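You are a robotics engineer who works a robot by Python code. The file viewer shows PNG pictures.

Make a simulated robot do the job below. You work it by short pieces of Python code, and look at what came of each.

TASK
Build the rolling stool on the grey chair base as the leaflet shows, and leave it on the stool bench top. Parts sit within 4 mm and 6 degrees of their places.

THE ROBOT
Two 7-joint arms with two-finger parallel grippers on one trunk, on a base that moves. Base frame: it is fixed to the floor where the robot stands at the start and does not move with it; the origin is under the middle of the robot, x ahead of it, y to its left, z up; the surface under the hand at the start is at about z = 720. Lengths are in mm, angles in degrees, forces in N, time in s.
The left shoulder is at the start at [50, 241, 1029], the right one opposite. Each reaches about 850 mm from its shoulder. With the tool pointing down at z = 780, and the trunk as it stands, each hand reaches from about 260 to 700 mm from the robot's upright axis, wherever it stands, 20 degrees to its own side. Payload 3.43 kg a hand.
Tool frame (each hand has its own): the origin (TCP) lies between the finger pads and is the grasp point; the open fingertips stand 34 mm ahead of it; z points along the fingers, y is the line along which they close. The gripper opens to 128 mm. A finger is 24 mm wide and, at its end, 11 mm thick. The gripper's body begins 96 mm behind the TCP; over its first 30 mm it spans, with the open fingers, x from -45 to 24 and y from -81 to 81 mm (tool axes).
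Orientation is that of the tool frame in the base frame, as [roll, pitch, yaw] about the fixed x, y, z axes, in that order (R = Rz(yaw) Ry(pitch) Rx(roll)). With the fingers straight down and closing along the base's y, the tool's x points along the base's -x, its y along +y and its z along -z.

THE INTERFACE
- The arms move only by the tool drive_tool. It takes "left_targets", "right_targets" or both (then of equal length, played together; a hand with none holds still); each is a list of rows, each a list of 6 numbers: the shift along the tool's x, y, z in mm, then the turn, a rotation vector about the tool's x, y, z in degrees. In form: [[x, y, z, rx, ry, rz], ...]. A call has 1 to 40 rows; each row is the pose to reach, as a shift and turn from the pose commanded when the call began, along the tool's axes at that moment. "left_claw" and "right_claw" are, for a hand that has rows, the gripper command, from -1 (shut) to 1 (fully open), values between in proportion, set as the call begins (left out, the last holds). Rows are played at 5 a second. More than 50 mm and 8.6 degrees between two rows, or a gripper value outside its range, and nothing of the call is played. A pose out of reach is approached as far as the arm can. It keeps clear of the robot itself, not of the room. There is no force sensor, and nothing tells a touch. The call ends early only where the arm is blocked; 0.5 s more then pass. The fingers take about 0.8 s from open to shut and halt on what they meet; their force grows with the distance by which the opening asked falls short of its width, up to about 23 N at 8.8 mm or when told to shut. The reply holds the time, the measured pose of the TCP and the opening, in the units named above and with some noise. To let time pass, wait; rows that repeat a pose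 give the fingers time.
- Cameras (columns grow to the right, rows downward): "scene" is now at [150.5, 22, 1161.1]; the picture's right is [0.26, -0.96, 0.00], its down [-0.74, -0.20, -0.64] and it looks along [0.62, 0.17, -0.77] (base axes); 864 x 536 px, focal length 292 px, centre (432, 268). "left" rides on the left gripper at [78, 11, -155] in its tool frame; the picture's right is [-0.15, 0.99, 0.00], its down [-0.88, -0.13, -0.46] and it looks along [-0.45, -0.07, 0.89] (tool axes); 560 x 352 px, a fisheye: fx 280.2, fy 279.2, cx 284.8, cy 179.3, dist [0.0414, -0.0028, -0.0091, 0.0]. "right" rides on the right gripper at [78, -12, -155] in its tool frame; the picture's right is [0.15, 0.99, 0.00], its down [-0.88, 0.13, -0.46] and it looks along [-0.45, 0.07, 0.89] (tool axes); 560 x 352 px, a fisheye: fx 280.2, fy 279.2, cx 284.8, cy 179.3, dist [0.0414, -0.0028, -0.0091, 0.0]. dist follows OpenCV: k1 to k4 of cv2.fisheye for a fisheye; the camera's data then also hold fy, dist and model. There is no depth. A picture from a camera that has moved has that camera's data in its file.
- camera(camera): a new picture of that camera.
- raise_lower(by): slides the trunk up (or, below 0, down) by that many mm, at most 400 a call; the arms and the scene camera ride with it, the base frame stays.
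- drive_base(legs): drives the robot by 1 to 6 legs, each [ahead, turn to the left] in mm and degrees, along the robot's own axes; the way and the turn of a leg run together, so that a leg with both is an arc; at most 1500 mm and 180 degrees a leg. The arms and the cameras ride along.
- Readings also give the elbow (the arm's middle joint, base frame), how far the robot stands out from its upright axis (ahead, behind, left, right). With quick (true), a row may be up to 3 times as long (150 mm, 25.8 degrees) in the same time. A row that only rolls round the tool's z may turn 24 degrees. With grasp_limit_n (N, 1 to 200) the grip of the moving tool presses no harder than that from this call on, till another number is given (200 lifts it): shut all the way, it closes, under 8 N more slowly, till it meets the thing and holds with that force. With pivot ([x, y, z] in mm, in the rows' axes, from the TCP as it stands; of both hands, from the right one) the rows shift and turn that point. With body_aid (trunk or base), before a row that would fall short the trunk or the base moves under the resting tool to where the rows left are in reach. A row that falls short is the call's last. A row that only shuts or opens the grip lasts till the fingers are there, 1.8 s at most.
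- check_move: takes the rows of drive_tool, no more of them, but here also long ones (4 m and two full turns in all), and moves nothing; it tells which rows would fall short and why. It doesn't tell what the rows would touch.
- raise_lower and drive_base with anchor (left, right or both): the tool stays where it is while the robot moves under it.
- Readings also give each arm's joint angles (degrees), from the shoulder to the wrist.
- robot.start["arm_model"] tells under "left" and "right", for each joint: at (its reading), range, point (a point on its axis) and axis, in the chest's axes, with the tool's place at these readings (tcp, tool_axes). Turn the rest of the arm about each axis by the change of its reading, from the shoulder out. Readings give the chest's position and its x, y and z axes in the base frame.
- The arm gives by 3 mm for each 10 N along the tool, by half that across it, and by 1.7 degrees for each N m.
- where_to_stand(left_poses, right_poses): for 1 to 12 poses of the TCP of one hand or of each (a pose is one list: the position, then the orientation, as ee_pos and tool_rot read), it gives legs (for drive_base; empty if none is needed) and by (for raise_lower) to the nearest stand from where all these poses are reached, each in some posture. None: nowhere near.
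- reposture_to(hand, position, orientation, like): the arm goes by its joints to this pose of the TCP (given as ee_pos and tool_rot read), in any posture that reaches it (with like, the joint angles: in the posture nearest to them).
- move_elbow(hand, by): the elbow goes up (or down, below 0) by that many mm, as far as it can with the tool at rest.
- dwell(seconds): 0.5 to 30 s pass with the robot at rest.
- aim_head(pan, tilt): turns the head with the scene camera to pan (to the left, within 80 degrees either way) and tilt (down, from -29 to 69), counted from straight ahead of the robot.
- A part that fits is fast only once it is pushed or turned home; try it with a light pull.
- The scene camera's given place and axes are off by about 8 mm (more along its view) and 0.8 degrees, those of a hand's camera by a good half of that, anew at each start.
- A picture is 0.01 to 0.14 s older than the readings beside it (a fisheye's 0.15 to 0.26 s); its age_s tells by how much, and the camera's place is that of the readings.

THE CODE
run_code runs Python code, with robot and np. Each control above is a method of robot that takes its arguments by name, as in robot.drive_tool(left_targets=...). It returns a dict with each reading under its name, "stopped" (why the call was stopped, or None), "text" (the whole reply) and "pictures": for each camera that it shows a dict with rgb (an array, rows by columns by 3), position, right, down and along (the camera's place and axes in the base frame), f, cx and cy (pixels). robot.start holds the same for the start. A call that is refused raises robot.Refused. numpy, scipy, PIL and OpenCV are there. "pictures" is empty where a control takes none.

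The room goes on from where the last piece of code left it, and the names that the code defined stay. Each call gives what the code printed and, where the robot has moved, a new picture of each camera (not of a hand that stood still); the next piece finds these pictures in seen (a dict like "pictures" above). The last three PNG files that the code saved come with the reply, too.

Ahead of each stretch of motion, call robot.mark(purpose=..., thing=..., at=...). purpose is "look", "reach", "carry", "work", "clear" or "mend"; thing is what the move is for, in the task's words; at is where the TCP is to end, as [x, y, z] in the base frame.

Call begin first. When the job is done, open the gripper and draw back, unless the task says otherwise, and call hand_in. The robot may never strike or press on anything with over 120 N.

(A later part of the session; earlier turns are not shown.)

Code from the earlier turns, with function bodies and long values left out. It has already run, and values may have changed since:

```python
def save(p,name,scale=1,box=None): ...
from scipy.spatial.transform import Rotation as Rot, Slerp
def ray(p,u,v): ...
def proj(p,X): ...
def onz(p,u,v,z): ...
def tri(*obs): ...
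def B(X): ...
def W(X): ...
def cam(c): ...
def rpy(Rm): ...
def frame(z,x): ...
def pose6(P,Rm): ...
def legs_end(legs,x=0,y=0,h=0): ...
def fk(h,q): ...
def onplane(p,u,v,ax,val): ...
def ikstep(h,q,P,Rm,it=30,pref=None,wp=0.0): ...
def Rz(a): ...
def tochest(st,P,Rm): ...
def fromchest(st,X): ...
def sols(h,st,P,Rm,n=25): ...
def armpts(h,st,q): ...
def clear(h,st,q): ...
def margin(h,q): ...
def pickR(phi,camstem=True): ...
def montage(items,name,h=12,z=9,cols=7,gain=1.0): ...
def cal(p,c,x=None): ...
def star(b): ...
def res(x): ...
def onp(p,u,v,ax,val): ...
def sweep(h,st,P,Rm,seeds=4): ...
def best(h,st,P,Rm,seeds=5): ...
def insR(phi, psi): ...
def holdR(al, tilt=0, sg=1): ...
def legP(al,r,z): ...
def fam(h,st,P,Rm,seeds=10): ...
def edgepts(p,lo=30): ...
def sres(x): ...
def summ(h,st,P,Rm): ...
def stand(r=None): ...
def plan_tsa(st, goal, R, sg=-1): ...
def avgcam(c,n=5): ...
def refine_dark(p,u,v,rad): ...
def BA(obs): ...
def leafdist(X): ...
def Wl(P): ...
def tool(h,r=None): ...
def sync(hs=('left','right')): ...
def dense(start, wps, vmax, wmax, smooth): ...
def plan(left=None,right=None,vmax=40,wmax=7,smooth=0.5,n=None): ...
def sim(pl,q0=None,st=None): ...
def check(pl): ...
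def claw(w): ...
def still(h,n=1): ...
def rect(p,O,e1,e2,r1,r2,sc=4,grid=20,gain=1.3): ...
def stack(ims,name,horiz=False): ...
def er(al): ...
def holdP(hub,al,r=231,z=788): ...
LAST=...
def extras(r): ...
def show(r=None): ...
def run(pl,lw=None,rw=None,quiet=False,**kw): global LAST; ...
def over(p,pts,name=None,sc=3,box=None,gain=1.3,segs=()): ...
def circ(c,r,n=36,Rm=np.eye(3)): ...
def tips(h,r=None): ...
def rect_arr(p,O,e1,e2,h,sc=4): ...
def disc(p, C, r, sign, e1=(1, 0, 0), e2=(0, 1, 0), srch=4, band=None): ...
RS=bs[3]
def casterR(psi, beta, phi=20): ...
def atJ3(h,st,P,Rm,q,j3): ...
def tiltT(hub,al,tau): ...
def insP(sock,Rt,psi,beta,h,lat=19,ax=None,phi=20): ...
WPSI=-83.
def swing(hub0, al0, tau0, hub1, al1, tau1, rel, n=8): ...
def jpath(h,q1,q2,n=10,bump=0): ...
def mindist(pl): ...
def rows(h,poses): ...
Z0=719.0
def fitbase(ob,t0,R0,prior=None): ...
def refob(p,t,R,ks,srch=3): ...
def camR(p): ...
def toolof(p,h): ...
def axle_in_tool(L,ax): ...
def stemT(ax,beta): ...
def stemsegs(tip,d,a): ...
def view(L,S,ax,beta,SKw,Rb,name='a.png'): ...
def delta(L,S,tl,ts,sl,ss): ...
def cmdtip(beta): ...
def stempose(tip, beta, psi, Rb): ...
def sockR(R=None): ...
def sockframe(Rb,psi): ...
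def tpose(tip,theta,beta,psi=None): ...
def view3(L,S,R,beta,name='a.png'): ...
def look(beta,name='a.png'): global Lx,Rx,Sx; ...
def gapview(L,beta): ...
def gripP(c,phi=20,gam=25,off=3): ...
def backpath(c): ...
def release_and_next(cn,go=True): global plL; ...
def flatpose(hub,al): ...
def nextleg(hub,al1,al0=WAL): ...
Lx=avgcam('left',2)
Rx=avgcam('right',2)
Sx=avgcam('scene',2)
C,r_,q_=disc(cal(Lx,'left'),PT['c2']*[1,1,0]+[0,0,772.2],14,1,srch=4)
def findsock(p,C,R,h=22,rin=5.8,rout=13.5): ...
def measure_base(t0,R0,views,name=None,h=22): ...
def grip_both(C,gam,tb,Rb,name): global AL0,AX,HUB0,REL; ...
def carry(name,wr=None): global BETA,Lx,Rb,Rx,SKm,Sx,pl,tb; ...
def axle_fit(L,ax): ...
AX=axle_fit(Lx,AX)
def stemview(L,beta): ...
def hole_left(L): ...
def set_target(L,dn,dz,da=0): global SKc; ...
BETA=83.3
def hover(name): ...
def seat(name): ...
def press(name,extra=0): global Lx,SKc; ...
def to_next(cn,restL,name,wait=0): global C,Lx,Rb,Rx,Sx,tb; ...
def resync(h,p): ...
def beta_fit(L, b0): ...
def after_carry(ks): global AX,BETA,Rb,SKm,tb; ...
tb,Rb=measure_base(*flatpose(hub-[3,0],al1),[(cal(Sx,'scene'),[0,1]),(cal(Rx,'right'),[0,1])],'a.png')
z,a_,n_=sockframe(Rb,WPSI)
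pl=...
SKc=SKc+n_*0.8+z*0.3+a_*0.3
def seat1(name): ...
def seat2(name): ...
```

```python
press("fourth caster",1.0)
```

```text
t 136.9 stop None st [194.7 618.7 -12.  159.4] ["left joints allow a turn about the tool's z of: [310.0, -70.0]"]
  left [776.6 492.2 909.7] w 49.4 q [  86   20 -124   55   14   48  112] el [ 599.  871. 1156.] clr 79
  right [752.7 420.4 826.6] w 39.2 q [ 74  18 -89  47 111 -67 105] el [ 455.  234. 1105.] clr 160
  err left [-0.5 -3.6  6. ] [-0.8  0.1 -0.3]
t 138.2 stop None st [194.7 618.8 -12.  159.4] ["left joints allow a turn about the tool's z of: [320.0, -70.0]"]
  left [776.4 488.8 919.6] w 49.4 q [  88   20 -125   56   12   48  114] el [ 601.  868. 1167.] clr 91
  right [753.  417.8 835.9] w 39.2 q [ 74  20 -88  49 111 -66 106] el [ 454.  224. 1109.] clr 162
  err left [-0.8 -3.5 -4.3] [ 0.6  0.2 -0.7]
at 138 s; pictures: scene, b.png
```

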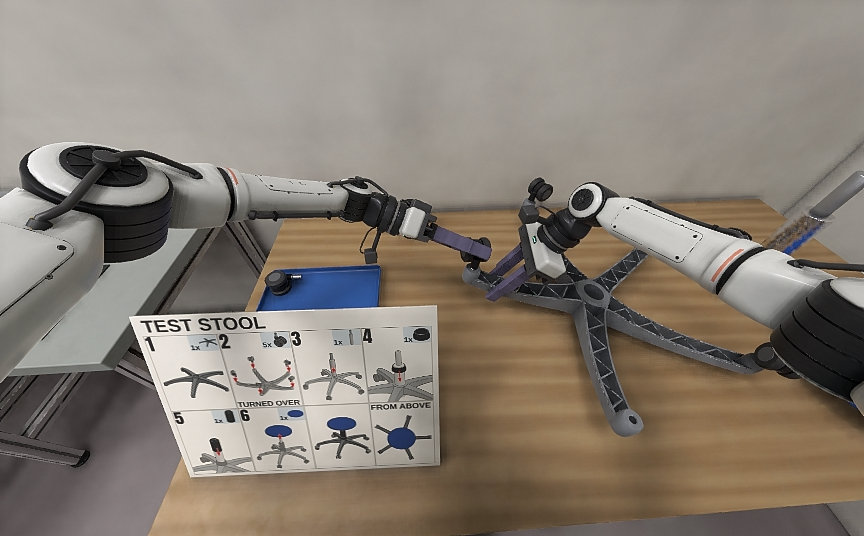

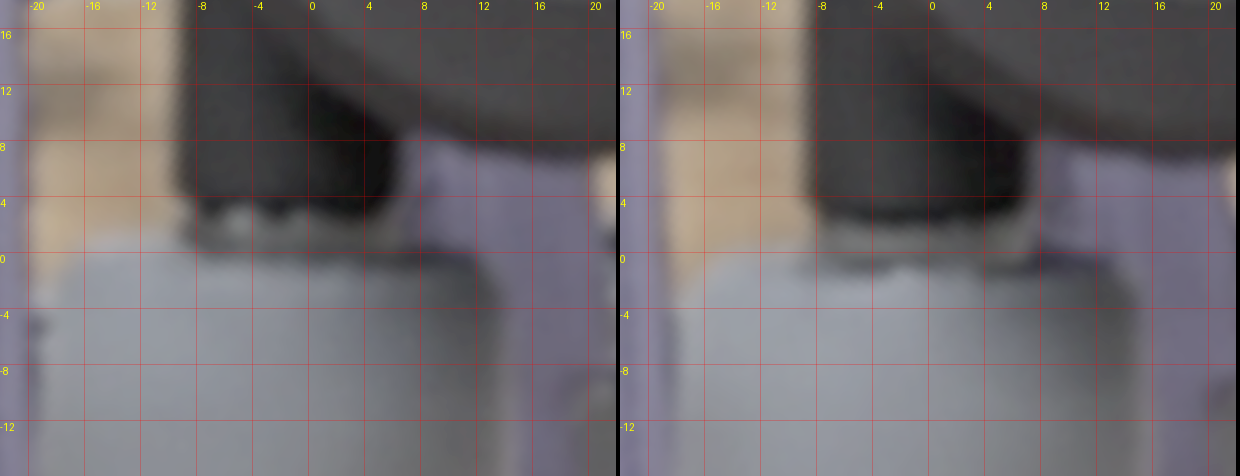

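```python
release_and_next('c5')
hub,al1=to_next('c5',plL[10:],"fifth caster and the last leg",wait=3)
tb,Rb=measure_base(*flatpose(hub-[3,0],al1),[(cal(Sx,'scene'),[0]),(cal(Rx,'right'),[0])],'a.png')
```

```text
sim left 32 rows; clr 89 margin 21 err 0.2 q [  85.3   55.2 -115.9   50.1  -51.1   57.6  -71.4]
 check: every row is in reach
t 141.7 stop None st [194.7 618.7 -12.  164.5] ["left joints allow a turn about the tool's z of: [270.0, -110.0]", "right joints allow a turn about the tool's z of: [60.0, -280.0]"]
  left [801.7 637.2 927. ] w 66.0 q [  92   38 -122   64   -8   51   72] el [ 578.  962. 1192.] clr 106
  right [758.  435.2 789.7] w 38.9 q [ 73  11 -94  42 103 -64 110] el [ 469.  274. 1104.] clr 148
  err left [-1.  -1.7 -0.5] [ 0.1 -0.1 -0.3]
  err right [ 1.7 -0.6  1.7] [ 0.1 -0.7  0.7]
 sim left 22 rows; clr 91 margin 25 err 0.0 q [  84.    55.  -114.7   49.4  -51.5   57.5  -71.7]
 sim right 22 rows; clr 145 margin 26 err 0.2 q [ 80.8  46.1 -97.1  86.7  99.4 -89.3  47.7]
t 146.4 stop None st [194.7 618.8 -12.  166.7] ["left joints allow a turn about the tool's z of: [100.0, -250.0]", "right joints allow a turn about the tool's z of: [120.0, -220.0]"]
  left [841.2 968.7 823.6] w 66.0 q [  82   54 -111   48  -54   58  -72] el [ 533. 1038. 1161.] clr 88
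  right [557.1 275.2 860.2] w 69.7 q [ 80  46 -95  86  99 -90  48] el [ 370.  120. 1156.] clr 211
  err left [-0.6 -3.2 -1. ] [0.1 0.3 0.2]
  err right [0.1 1.1 1.7] [0.1 0.2 0. ]
[852.8 949.6 772.2] [852.3 949.5 772. ] 13.952399716822132 0.0959373818184277
base [745.7 205.1 720. ] [159.3  -0.    0.2] n 2 res [0.43, 0.2]
at 146 s; pictures: scene, right, left, a.png
```

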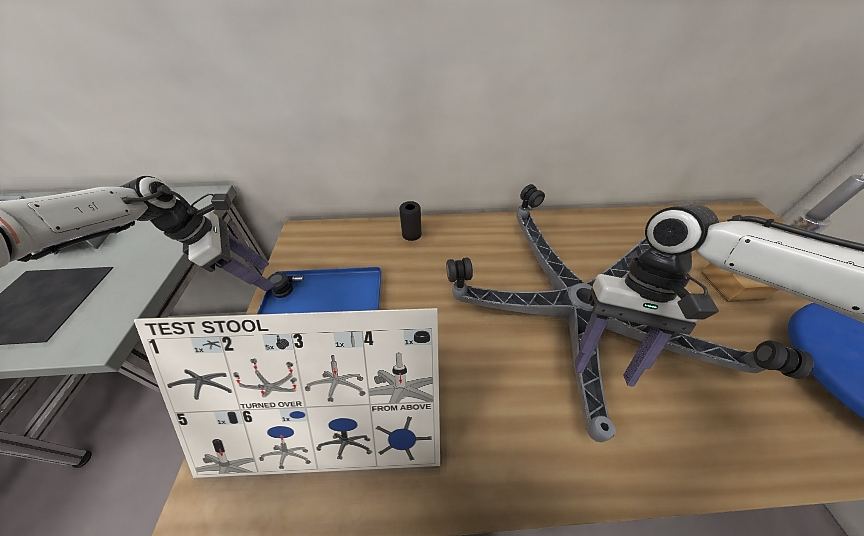

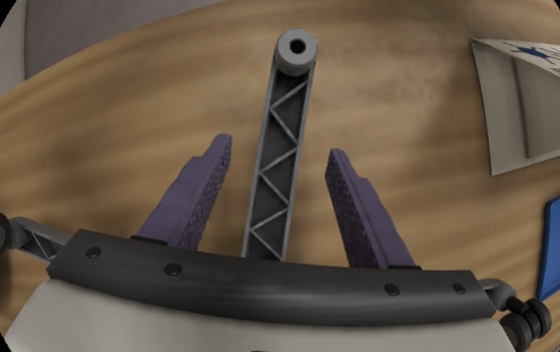

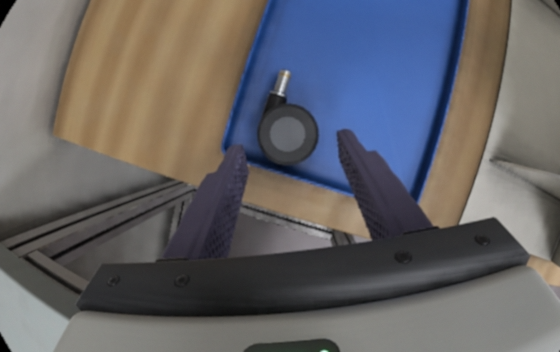

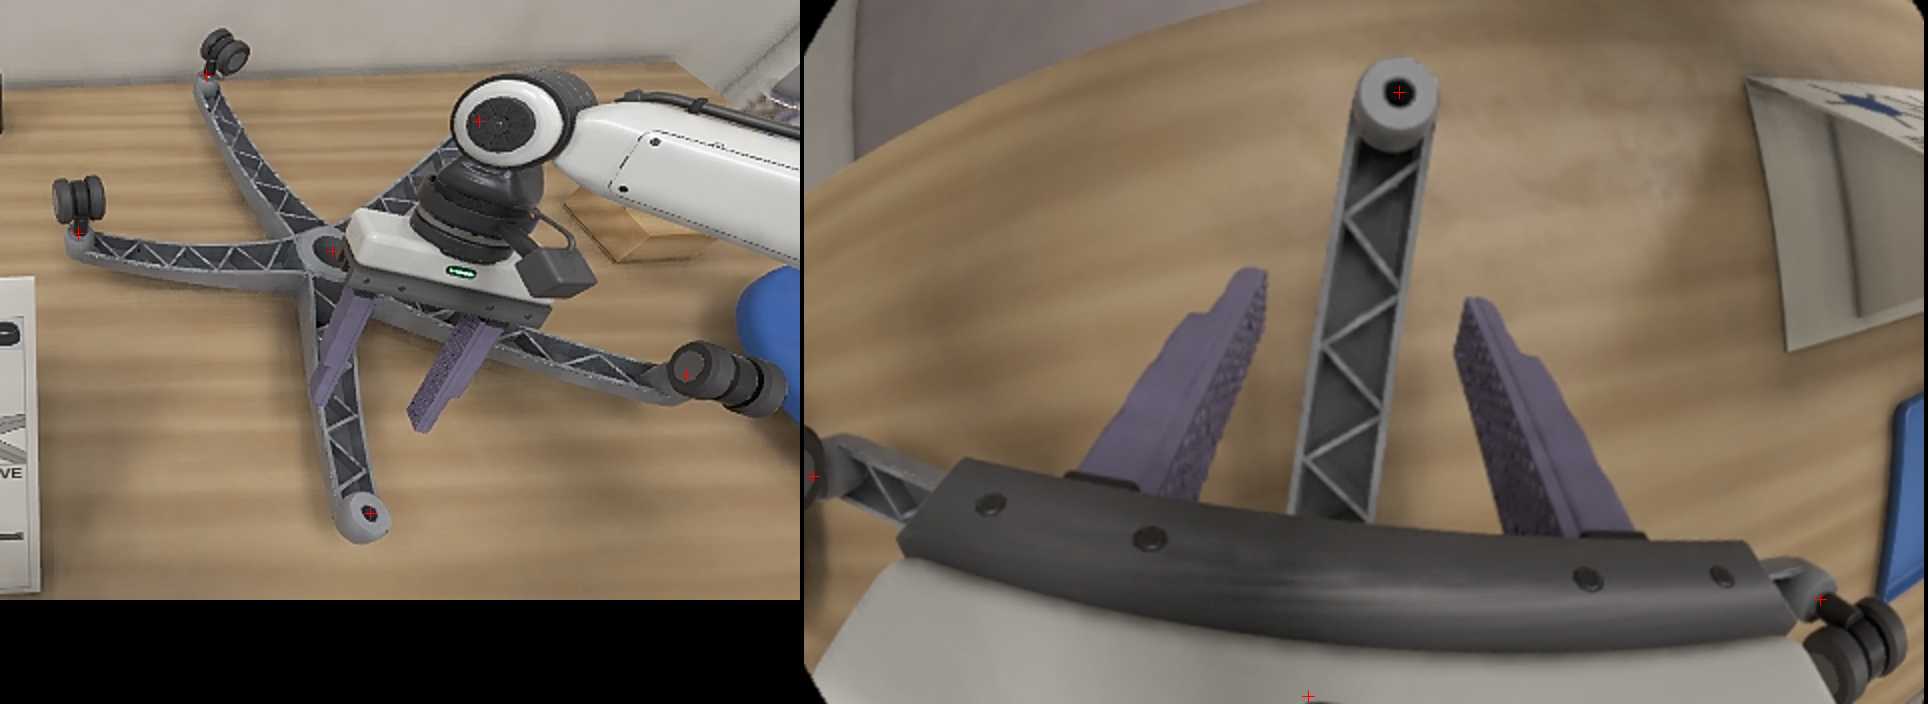

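```python
grip_both(C,25,tb,Rb,"fifth caster and the last leg")
assert 48<LAST['left_grip_width']<51 and abs(AX[0]+4)<4 and 35<LAST['right_grip_width']<40
carry("fifth caster");after_carry([0,'hub'])
```

```text
t 149.2 stop None st [194.7 618.7 -12.  167.4] ["left joints allow a turn about the tool's z of: [90.0, -260.0]", "right joints allow a turn about the tool's z of: [120.0, -220.0]"]
  left [850.3 952.3 763.9] w 49.4 q [  72   45 -107   34  -49   57  -78] el [ 547.  999. 1115.] clr 42
  right [530.1 286.2 790.3] w 37.8 q [ 73  46 -99  88  95 -81  50] el [ 364.  120. 1125.] clr 200
  err left [-1.5  0.5  0.4] [-0.1 -0.1 -0.2]
  err right [ 1.4 -1.   1.1] [ 0.2 -0.  -0.2]
axle [-2.8  0.  15. ] -> [-2.9  0.6 14.9] 13.948194325703973 0.09812687325349767
 sim left 32 rows; clr 49 margin 26 err 0.1 q [  88.9   27.6 -121.4   64.1   12.2   51.4  132.3]
 sim right 32 rows; clr 99 margin 34 err 0.2 q [ 72.3  19.6 -86.1  49.3 107.9 -66.2 107. ]
every row is in reach beta 81.66269273648534
t 156.3 stop None st [194.7 618.7 -12.  167.5] ["left joints allow a turn about the tool's z of: [340.0, -50.0]", "right joints allow a turn about the tool's z of: [70.0, -280.0]"]
  left [752.  519.3 960.8] w 49.4 q [  90   27 -124   64   15   52  130] el [ 596.  908. 1182.] clr 70
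  right [755.9 422.8 834.2] w 39.1 q [ 73  19 -87  48 109 -66 105] el [ 453.  231. 1110.] clr 162
  err left [-3.6  1.4 -1.9] [-0.1 -0.  -0.1]
  err right [1.9 3.  0.4] [ 0.2 -1.   1.2]
base [749.1 205.2 725.1] [88.3 -9.5  0.4] n 3 res [0.03, 0.0, 0.01]
AX [-2.4  0.6 14.5] beta 81.66269273648534 (np.float64(82.59540779081125), np.float64(0.25)) hole (np.float64(1.0), np.float64(2.75), np.float32(30.764788))
box (np.int64(324), np.int64(67), np.int64(408), np.int64(151)) tip px [363.4 113.3] sock px [368.3 104.4]
box (np.int64(443), np.int64(246), np.int64(485), np.int64(288)) tip px [456.1 264.5] sock px [471.  270.1]
tip [755.3 515.1 898.8] sock [758.1 482.4 876.3] delta in leg frame [-35.8  -4.  -16.8] stem dir [  3.5 -20.7]
at 156 s; pictures: scene, right, left, c.png, b.png, a.png
```

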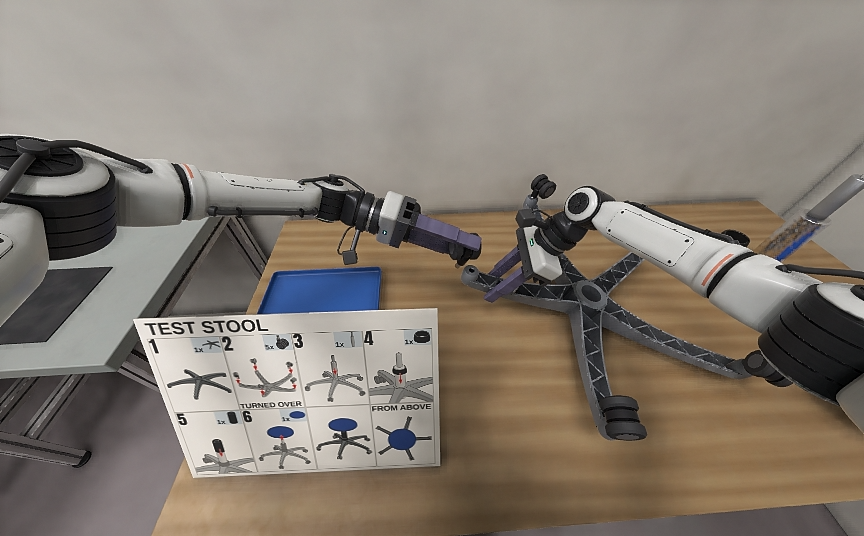

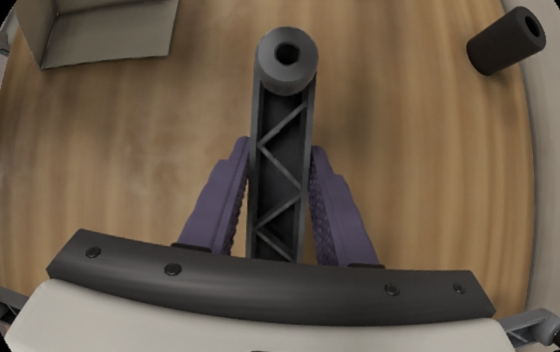

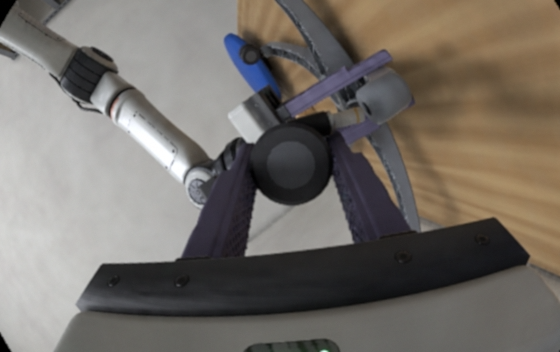

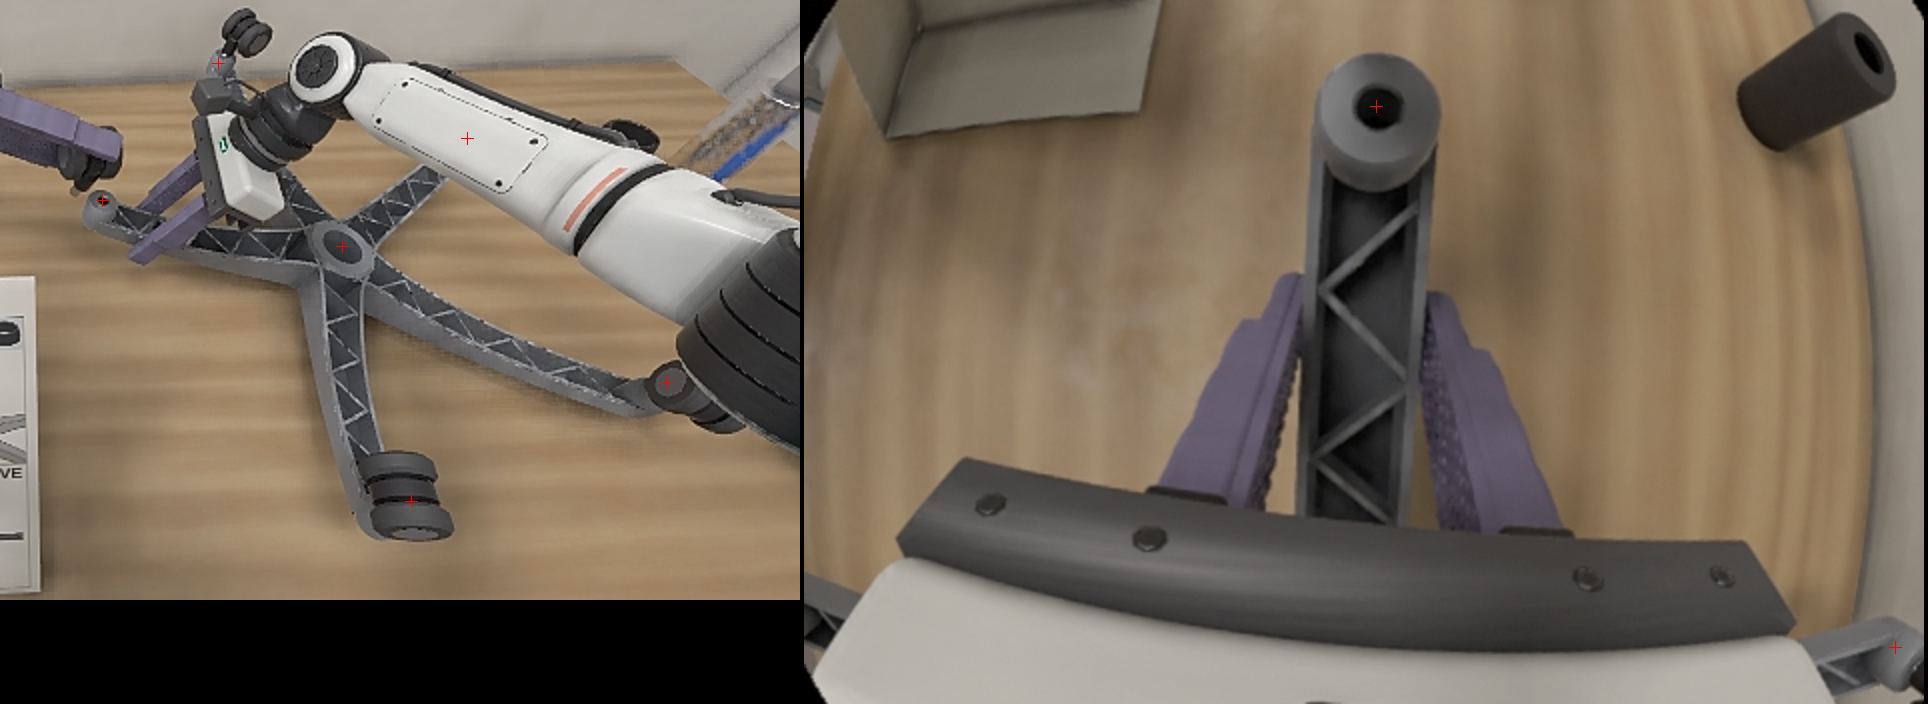

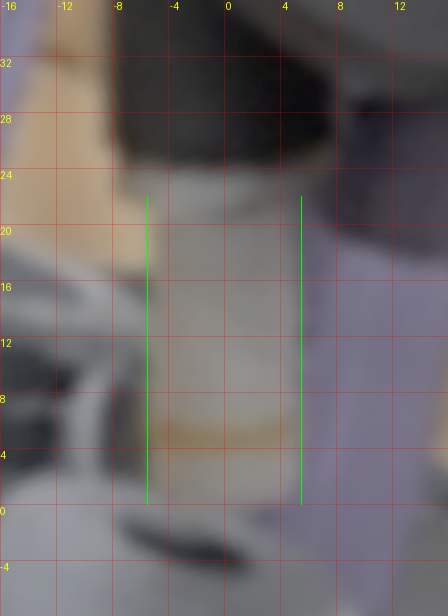

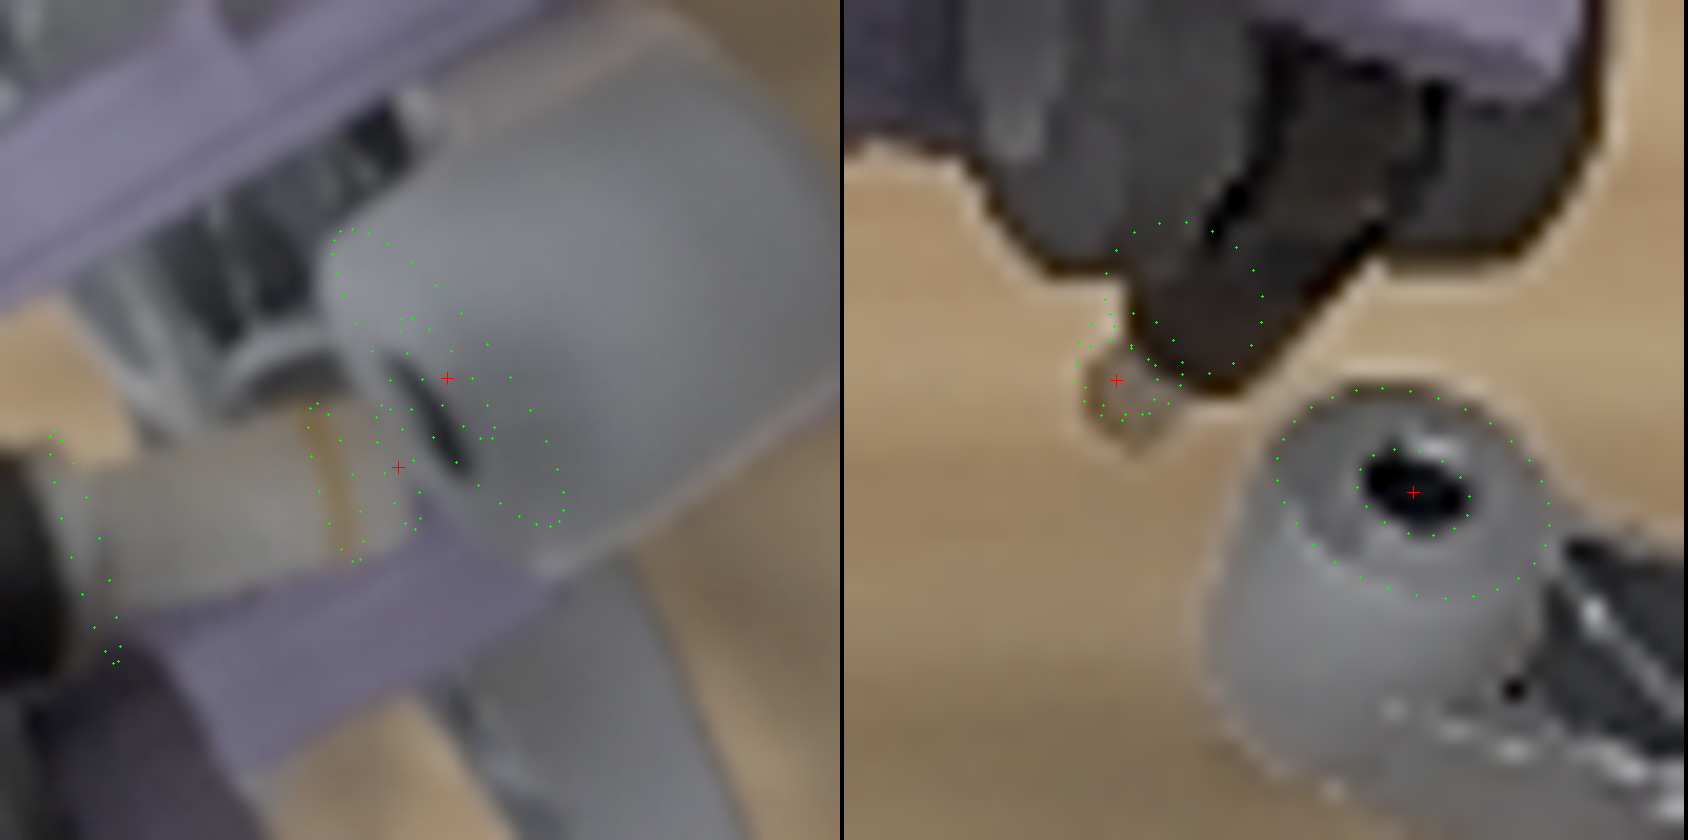

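```python
D=delta(Lx,Sx,(363.2,113.3),(456.9,265.3),(366.75,108.05),(471.1,270.0))
z,a_,n_=sockframe(Rb,WPSI);SKc=cmdtip(BETA)+D-0.6*a_+0.6*n_-0.8*z
hover("fifth caster")
```

```text
tip [755.4 513.3 898. ] 0.61 sock [759.5 481.9 878.7] 1.16 delta leg [-34.   -5.1 -13.9]
t 157.8 stop None st [194.7 618.7 -12.  167.5] ["left joints allow a turn about the tool's z of: [330.0, -50.0]"]
  left [759.8 485.8 946.4] w 49.4 q [  86   20 -123   55   16   54  133] el [ 599.  874. 1165.] clr 77
  right [755.9 422.8 834.2] w 39.1 q [ 73  19 -87  48 109 -66 105] el [ 453.  231. 1110.] clr 162
  err left [-3.7 -1.5 -0.3] [ 0.2 -0.1 -0.2]
box (324, 64, 408, 148) tip px [363.4 113.3] sock px [370.4 103.3]
box (454, 252, 488, 286) tip px [470.6 266.3] sock px [471.  270.1]
box (239, 2, 335, 98) tip px [293.5  42.1] sock px [286.3  53. ]
model tip-sock: along axle -2.5 inner 2.8 up 8.8
(np.float64(0.75), np.float64(4.0), np.float32(22.662607))
at 158 s; pictures: scene, left, a.png
```

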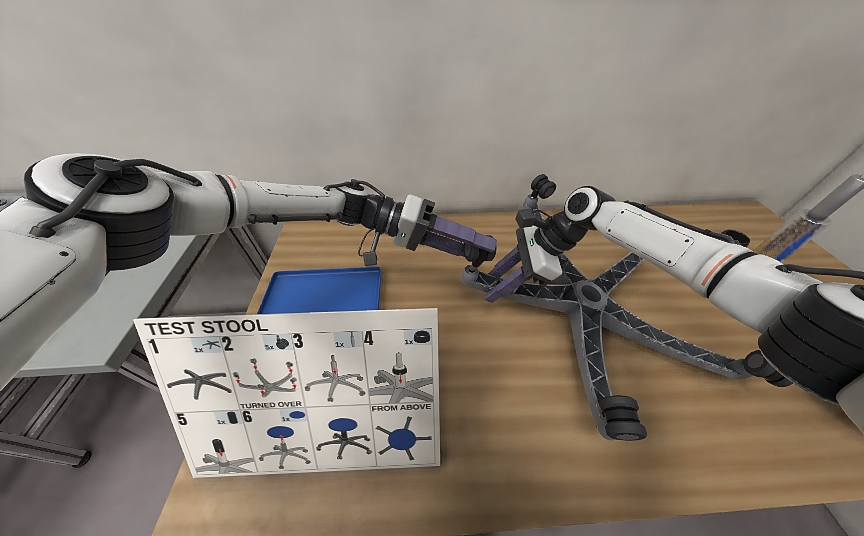

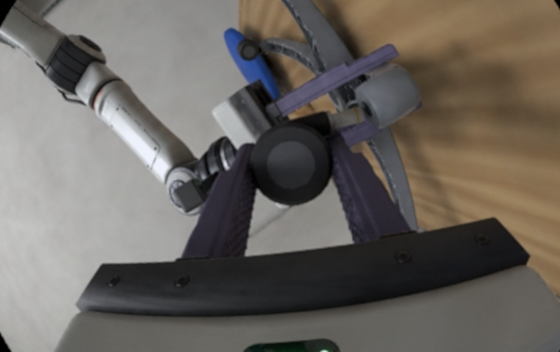

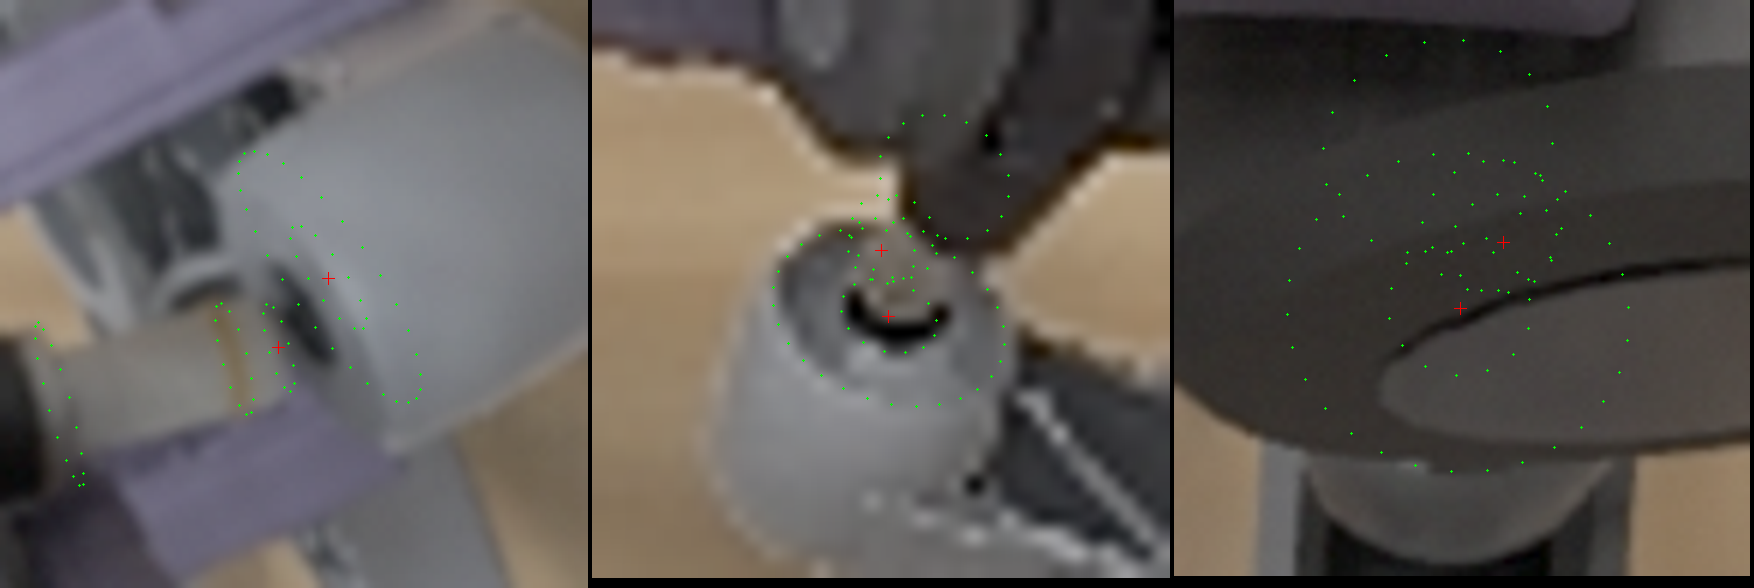

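```python
SKc=cmdtip(BETA)-z*5.4-n_*1.3
seat1("fifth caster")
```

```text
t 159.0 stop None st [194.7 618.7 -12.  167.5] ["left joints allow a turn about the tool's z of: [330.0, -50.0]"]
  left [761.2 488.9 935.7] w 49.4 q [  84   20 -123   53   16   55  132] el [ 602.  867. 1154.] clr 77
  right [755.8 422.9 833.9] w 39.2 q [ 73  19 -87  48 109 -66 105] el [ 453.  231. 1110.] clr 162
  err left [-2.3  0.1 -1.7] [ 0.1 -0.2 -0.1]
box (310, 75, 394, 159) tip px [363.4 113.3] sock px [357.3 113.8]
box (454, 252, 488, 286) tip px [470.1 270.6] sock px [471.  270.1]
box (239, 2, 335, 98) tip px [289.6  54.4] sock px [286.6  53. ]
model tip-sock: along axle -0.3 inner 2.0 up -3.7
at 159 s; pictures: scene, left, a.png
```

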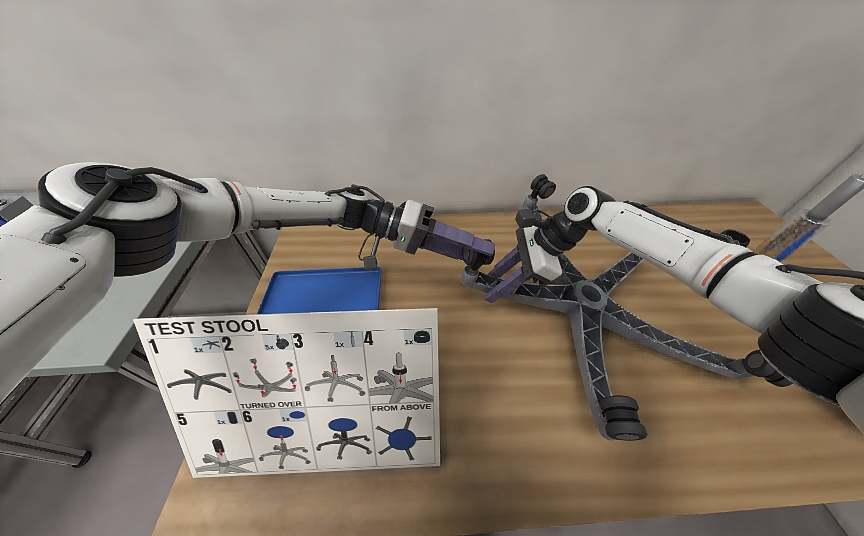

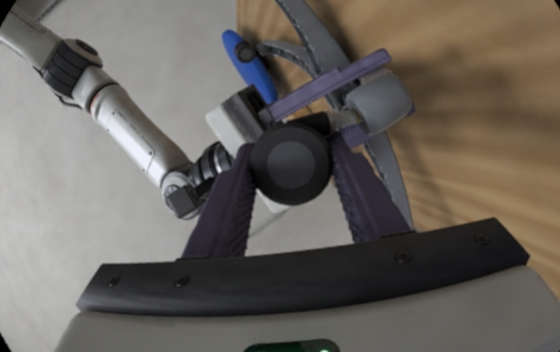

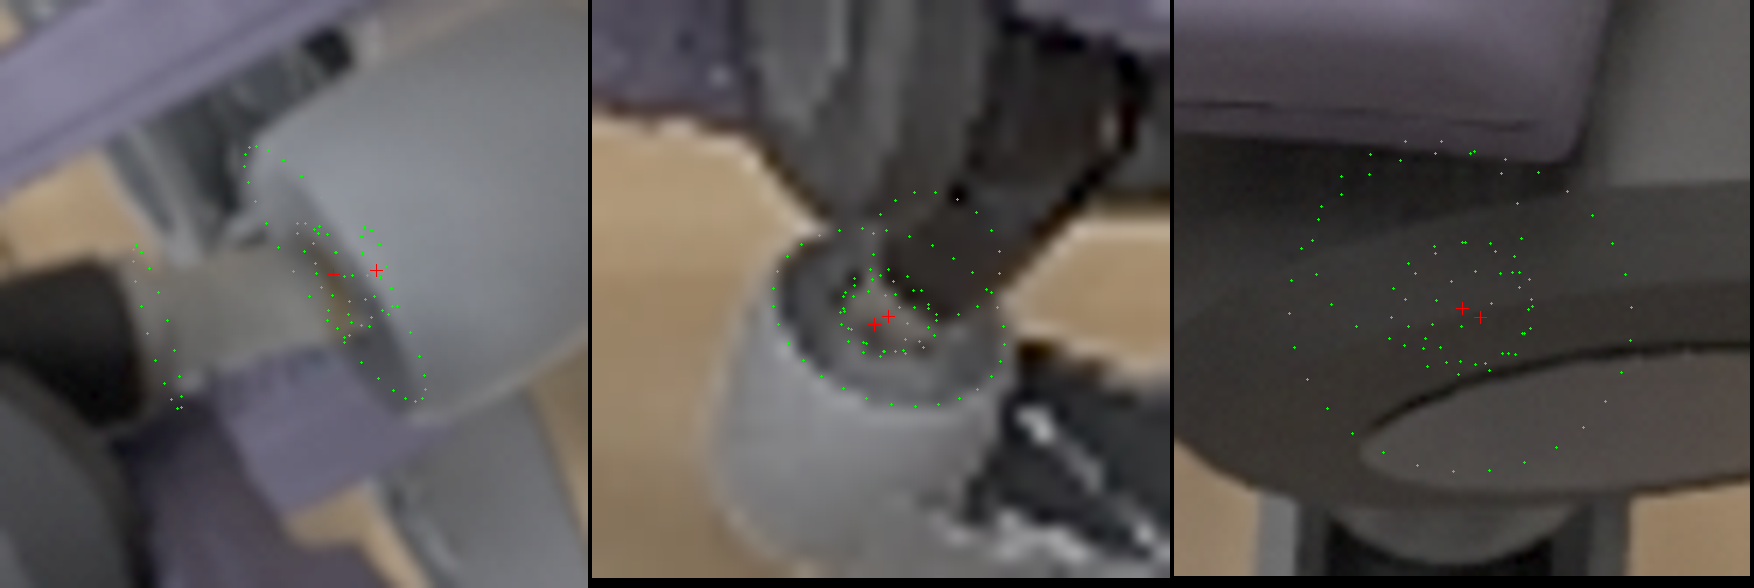

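```python
seat2("fifth caster")
```

```text
t 161.1 stop None st [194.7 618.7 -12.  164.3] ["left joints allow a turn about the tool's z of: [320.0, -70.0]"]
  left [777.5 493.3 921.3] w 49.4 q [  87   20 -124   56   12   47  114] el [ 600.  871. 1170.] clr 92
  right [756.  422.5 835.2] w 39.2 q [ 73  19 -86  48 109 -66 105] el [ 457.  229. 1105.] clr 162
  err left [-2.6  0.1 -2.1] [ 0.3 -0.2 -0.2]
box (251, 56, 335, 140) tip px [310.9  77.4] sock px [296.   92.9]
box (455, 251, 489, 285) tip px [468.2 272.2] sock px [471.2 268.8]
box (243, 1, 339, 97) tip px [292.1  56.2] sock px [289.7  51.9]
model tip-sock: along axle -2.0 inner 3.1 up -14.0
at 161 s; pictures: scene, left, a.png
```

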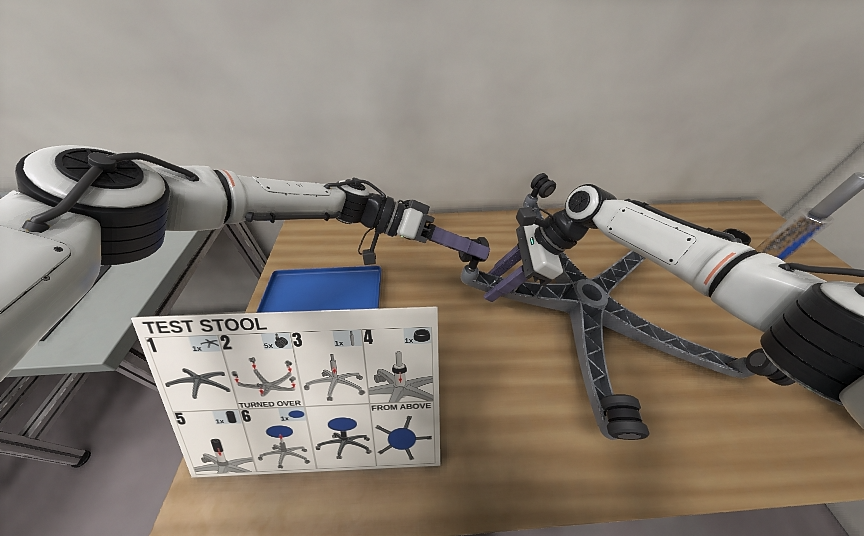

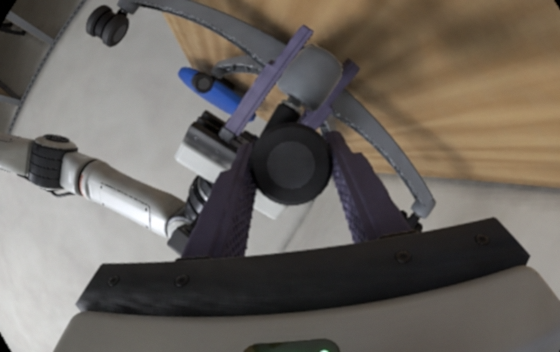

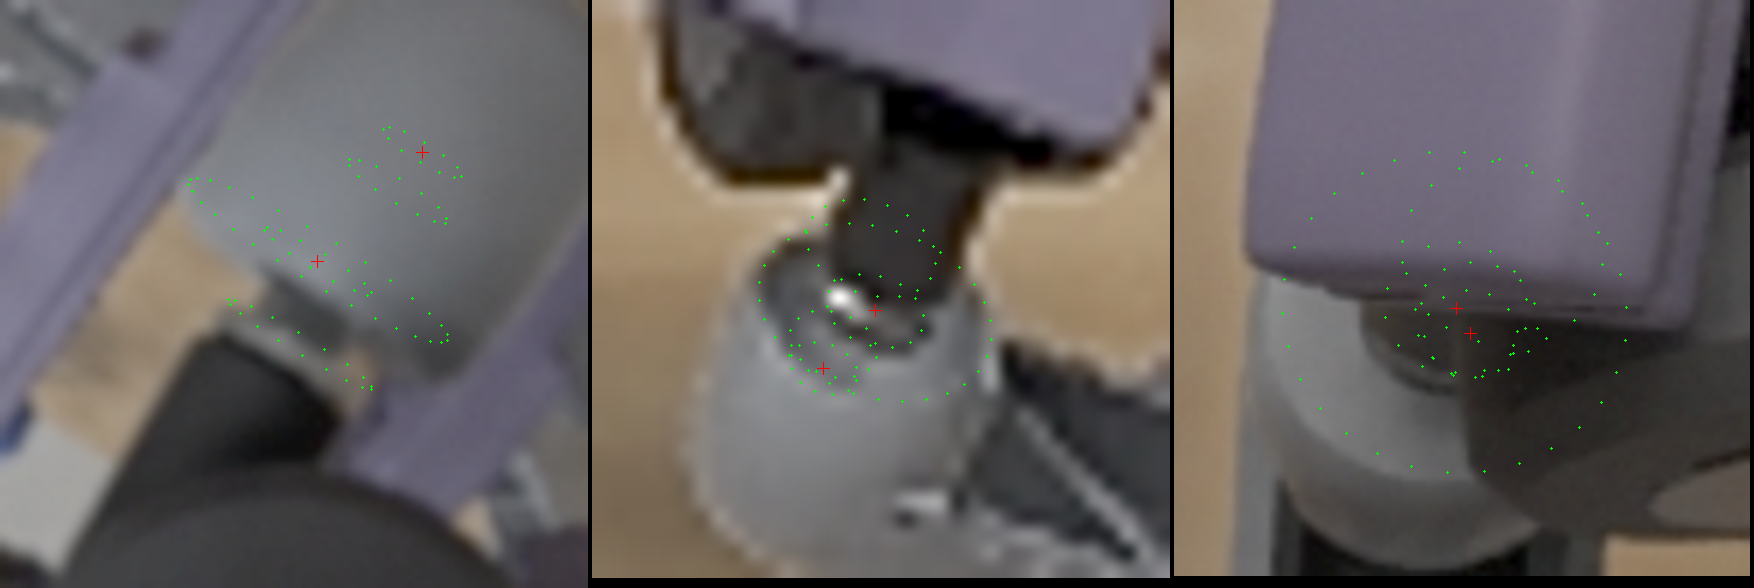

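```python
press("fifth caster",1.5)
```

```text
t 162.6 stop None st [194.7 618.7 -12.  164.2] ["left joints allow a turn about the tool's z of: [310.0, -70.0]"]
  left [778.6 495.1 907.5] w 49.4 q [  85   20 -123   54   13   48  111] el [ 599.  873. 1156.] clr 80
  right [753.6 422.  828.6] w 38.8 q [ 72  18 -87  47 109 -67 105] el [ 457.  234. 1103.] clr 158
  err left [-1.5 -1.6  4.8] [-0.8 -0.2 -0.3]
t 163.9 stop None st [194.7 618.8 -12.  163.6] ["left joints allow a turn about the tool's z of: [320.0, -70.0]"]
  left [777.1 490.7 917.6] w 49.4 q [  87   20 -124   56   12   48  114] el [ 599.  868. 1166.] clr 90
  right [755.4 418.  835.4] w 38.8 q [ 73  19 -87  49 109 -66 106] el [ 452.  232. 1106.] clr 160
  err left [-3.1 -2.6 -5.3] [ 0.7 -0.1 -0.7]
at 164 s; pictures: scene, left, b.png
```

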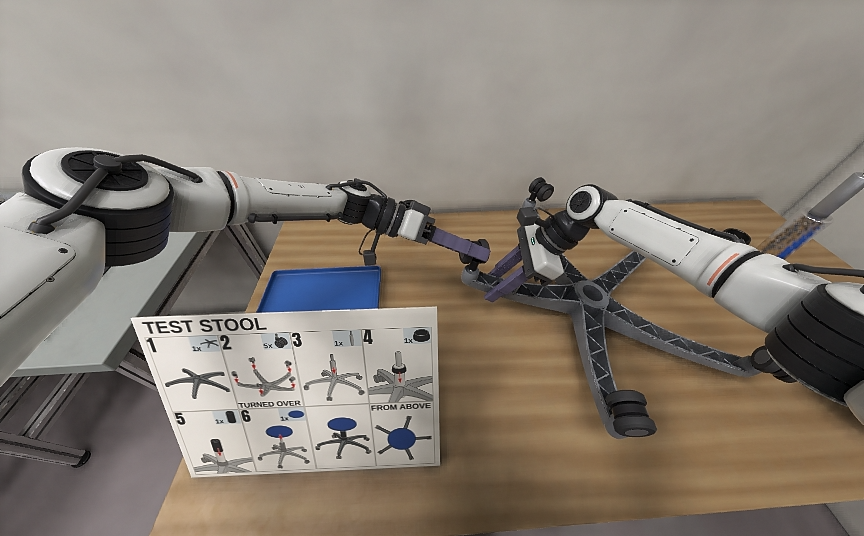

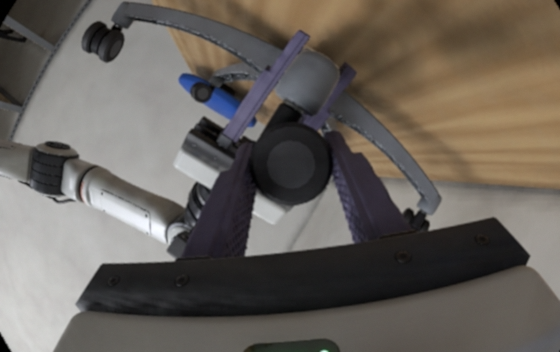

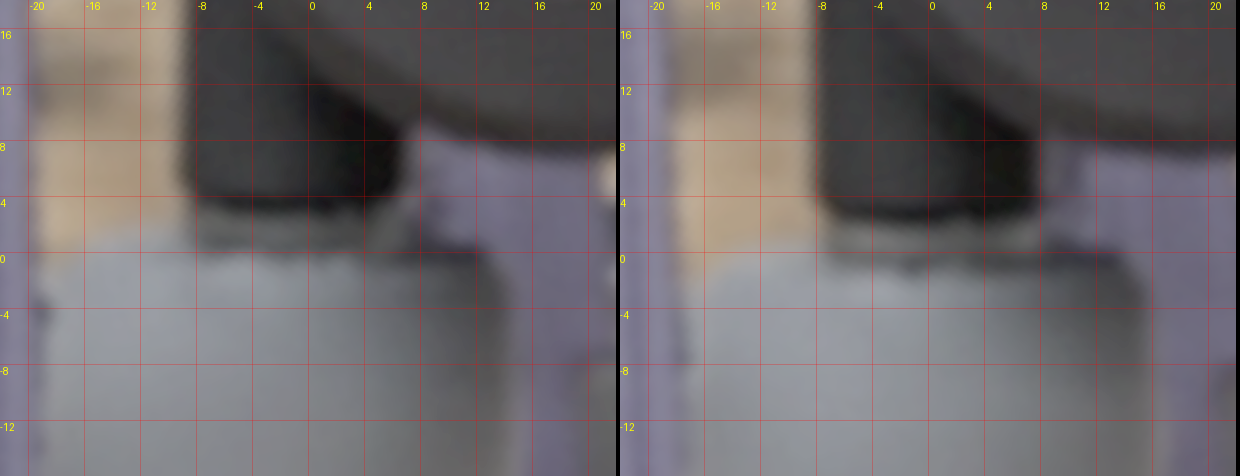

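```python
SUP=[circ((0,0,0),38,24)]
for k in range(5):
    e=er(72*k);t=er(72*k+90)
    for zz,rr in [(68,8),(72,13),(78,16),(102,15.5)]: SUP.append(circ(RS*e+[0,0,zz],rr,16))
    for r_,zz,w in [(120,21,18),(180,34,16),(230,48,15)]: SUP.append(np.array([r_*e+s*w*t+[0,0,zz] for s in(-1,1)]))
    for s,rr in [(-24,22),(-20,25),(20,25),(24,22)]: SUP.append(circ((RS+s)*e-19*t+[0,0,136.3],rr,24,np.stack([t,[0,0,1],e],1)))
SUP=np.vstack(SUP)
def Rflip(th,al=90): return Rz(al)@Rot.from_euler('y',-th,degrees=True).as_matrix()
def roll(t0,th0,th1,al=90,step=1.0):
    # base origin while it rolls without slipping on its lowest point; returns dict theta->origin
    n=int(round(abs(th1-th0)/step));ths=np.linspace(th0,th1,n+1);t=np.array(t0,float);o=[(ths[0],t.copy())]
    for a,b in zip(ths[:-1],ths[1:]):
        k=(SUP@Rflip((a+b)/2,al).T)[:,2].argmin();c=t+Rflip(a,al)@SUP[k];t=c-Rflip(b,al)@SUP[k];t[2]=Z0-(SUP@Rflip(b,al).T)[:,2].min();o.append((b,t.copy()))
    return o
def gripA(r=112,tilt=15): return np.array([r,0,42.]),holdR(0,tilt,1)
def gripB(r=190,tilt=22,sg=1):
    s,c=np.sin(np.radians(tilt)),np.cos(np.radians(tilt));Rm=frame((s,0,c),np.array((c,0,-s))*sg);return np.array([r,0,48.])-Rm[:,2]*6,Rm
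def onbase(t,R,g): return t+R@g[0],R@g[1]
def flipplan(hub0,hub1,TH1=62,TH2=118,al=90):
    s1=roll(np.r_[hub0,Z0],0,TH1,al);z180=Z0-(SUP@Rflip(180,al).T)[:,2].min();s3=roll(np.r_[hub1,z180],180,TH2,al)[::-1];s2=[]
    G=np.array([150,0,45.]);g0=s1[-1][1]+Rflip(TH1,al)@G;g1=s3[0][1]+Rflip(TH2,al)@G
    for f in np.linspace(0,1,29)[1:]:
        th=TH1+(TH2-TH1)*f;R=Rflip(th,al);ff=f*f*(3-2*f);t=g0+(g1-g0)*ff-R@G;t[2]=Z0-(SUP@R.T)[:,2].min()+25*np.sin(np.pi*f)**.7;s2.append((th,t))
    return s1,s2,s3
s1,s2,s3=flipplan((725,255),(725,222))
def track(h,st,poses,q0,show_every=0):
    q=np.array(q0,float);out=[]
    for P,Rm in poses:
        q,e,a=ikstep(h,q,*tochest(st,P,Rm));out.append((q.copy(),max(e,a),clear(h,st,q),fromchest(st,fk(h,q)[2][3])))
    return out
st2=(220,240,0,70)
np.set_printoptions(precision=0)
PA=[onbase(t,Rflip(th),gripA()) for th,t in s1[::4]+s2[::2]];THA=[th for th,t in s1[::4]+s2[::2]]
q,_=atJ3('right',st2,*PA[0],[74,11,-94,42,103,-64,110],-90)
for th,P,o in list(zip(THA,PA,track('right',st2,PA,q)))[::3]: print('A',round(th),P[0],o[0],round(o[1]),round(o[2]),o[3])
for sg in(1,-1):
    PB=[onbase(t,Rflip(th),gripB(sg=sg)) for th,t in s2[::2]+s3[::4]+s3[-1:]];THB=[th for th,t in s2[::2]+s3[::4]+s3[-1:]]
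    q,_=atJ3('left',st2,*PB[0],[70,20,-90,70,20,80,-120 if sg>0 else 60],-95)
    for th,P,o in list(zip(THB,PB,track('left',st2,PB,q)))[::3]: print('B',sg,round(th),P[0],o[0],round(o[1]),round(o[2]),o[3])
X=np.vstack([t+SUP@Rflip(th).T for th,t in s1+s2+s3]);print(X.min(0),X.max(0),'leaf',leafdist(X).min(),'seat',(np.hypot(X[:,0]-533,X[:,1]+319)-158)[X[:,2]<850].min())
np.set_printoptions(precision=1)
```

```text
A 0 [725. 367. 761.] [ 76.  -6. -90.  55.  85. -70. 150.] 0 160 [ 567.   53. 1027.]
A 12 [725. 355. 791.] [ 75.   5. -85.  68.  88. -64. 149.] 0 195 [ 570.   -9. 1019.]
A 24 [725. 336. 842.] [ 73.  15. -78.  78.  93. -60. 146.] 0 212 [ 562.  -65. 1013.]
A 36 [725. 302. 910.] [ 71.  25. -69.  86. 102. -59. 140.] 0 243 [ 545. -116. 1010.]
A 48 [725. 256. 971.] [ 66.  34. -59.  90. 113. -59. 132.] 0 287 [ 519. -159. 1002.]
A 60 [ 725.  198. 1021.] [ 60.  41. -49.  91. 127. -62. 123.] 0 343 [ 489. -192.  989.]
A 72 [ 725.  210. 1085.] [ 59.  38. -43.  91. 133. -58. 122.] 0 343 [ 495. -180.  981.]
A 84 [ 725.  268. 1128.] [ 57.  28. -42.  91. 135. -49. 119.] 0 307 [ 514. -135.  961.]
A 96 [ 725.  339. 1148.] [ 53.  13. -40.  86. 135. -42. 111.] 0 263 [524. -61. 930.]
A 108 [ 725.  397. 1144.] [ 47.  -3. -36.  76. 138. -44.  94.] 0 223 [507.  26. 900.]
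B 1 64 [ 725.  222. 1112.] [  74.   27.  -95.   80.   53.   70. -144.] 0 -30 [ 543.  605. 1017.]
B 1 76 [ 725.  244. 1176.] [  87.   38.  -97.   89.   52.   58. -134.] 0 23 [ 526.  656. 1085.]
B 1 88 [ 725.  294. 1213.] [ 102.   47. -104.   91.   42.   55. -116.] 0 88 [ 490.  696. 1141.]
B 1 100 [ 725.  347. 1224.] [ 114.   53. -112.   87.   29.   60.  -99.] 0 134 [ 458.  716. 1176.]
B 1 112 [ 725.  381. 1207.] [ 122.   54. -118.   82.   18.   66.  -89.] 0 161 [ 443.  720. 1195.]
B 1 122 [ 725.  351. 1175.] [ 125.   50. -122.   84.   11.   63.  -86.] 0 174 [ 451.  707. 1213.]
B 1 134 [ 725.  260. 1133.] [ 127.   37. -124.   87.    7.   51.  -81.] 0 192 [ 482.  654. 1247.]
B 1 146 [ 725.  179. 1074.] [ 128.   21. -127.   84.    4.   44.  -74.] 0 212 [ 511.  577. 1269.]
B 1 158 [ 725.  112. 1001.] [ 125.    3. -132.   76.    0.   41.  -67.] 0 225 [ 531.  485. 1267.]
B 1 170 [725.  62. 915.] [ 118.  -13. -136.   63.   -7.   43.  -57.] 0 225 [ 540.  397. 1226.]
B 1 180 [725.  34. 838.] [ 101.  -22. -127.   44.  -36.   54.  -42.] 0 200 [ 549.  351. 1141.]
B -1 64 [ 725.  222. 1112.] [ 74.  27. -95.  80.  53.  70.  36.] 0 -30 [ 543.  605. 1017.]
B -1 76 [ 725.  244. 1176.] [ 87.  38. -97.  89.  52.  58.  46.] 0 24 [ 526.  656. 1085.]
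B -1 88 [ 725.  294. 1213.] [ 102.   47. -104.   91.   42.   55.   64.] 0 88 [ 490.  696. 1141.]
B -1 100 [ 725.  347. 1224.] [ 114.   53. -112.   87.   29.   60.   81.] 0 134 [ 458.  716. 1176.]
B -1 112 [ 725.  381. 1207.] [ 122.   54. -118.   82.   18.   66.   91.] 0 148 [ 443.  720. 1195.]
B -1 122 [ 725.  351. 1175.] [ 125.   50. -122.   84.   11.   63.   94.] 0 149 [ 451.  707. 1213.]
B -1 134 [ 725.  260. 1133.] [ 127.   37. -124.   87.    7.   51.   99.] 0 180 [ 482.  654. 1247.]
B -1 146 [ 725.  179. 1074.] [ 128.   21. -127.   84.    4.   44.  106.] 0 212 [ 511.  577. 1269.]
B -1 158 [ 725.  112. 1001.] [ 125.    3. -132.   76.    0.   41.  113.] 0 225 [ 531.  485. 1267.]
B -1 170 [725.  62. 915.] [ 118.  -13. -136.   63.   -7.   43.  123.] 0 225 [ 540.  397. 1226.]
B -1 180 [725.  34. 838.] [ 101.  -22. -127.   44.  -36.   54.  138.] 0 200 [ 549.  351. 1141.]
[ 417. -101.  719.] [1044.  578. 1352.] leaf 0.0 seat 73.19344187277252
at 164 s; pictures: none, as the robot has not moved
```

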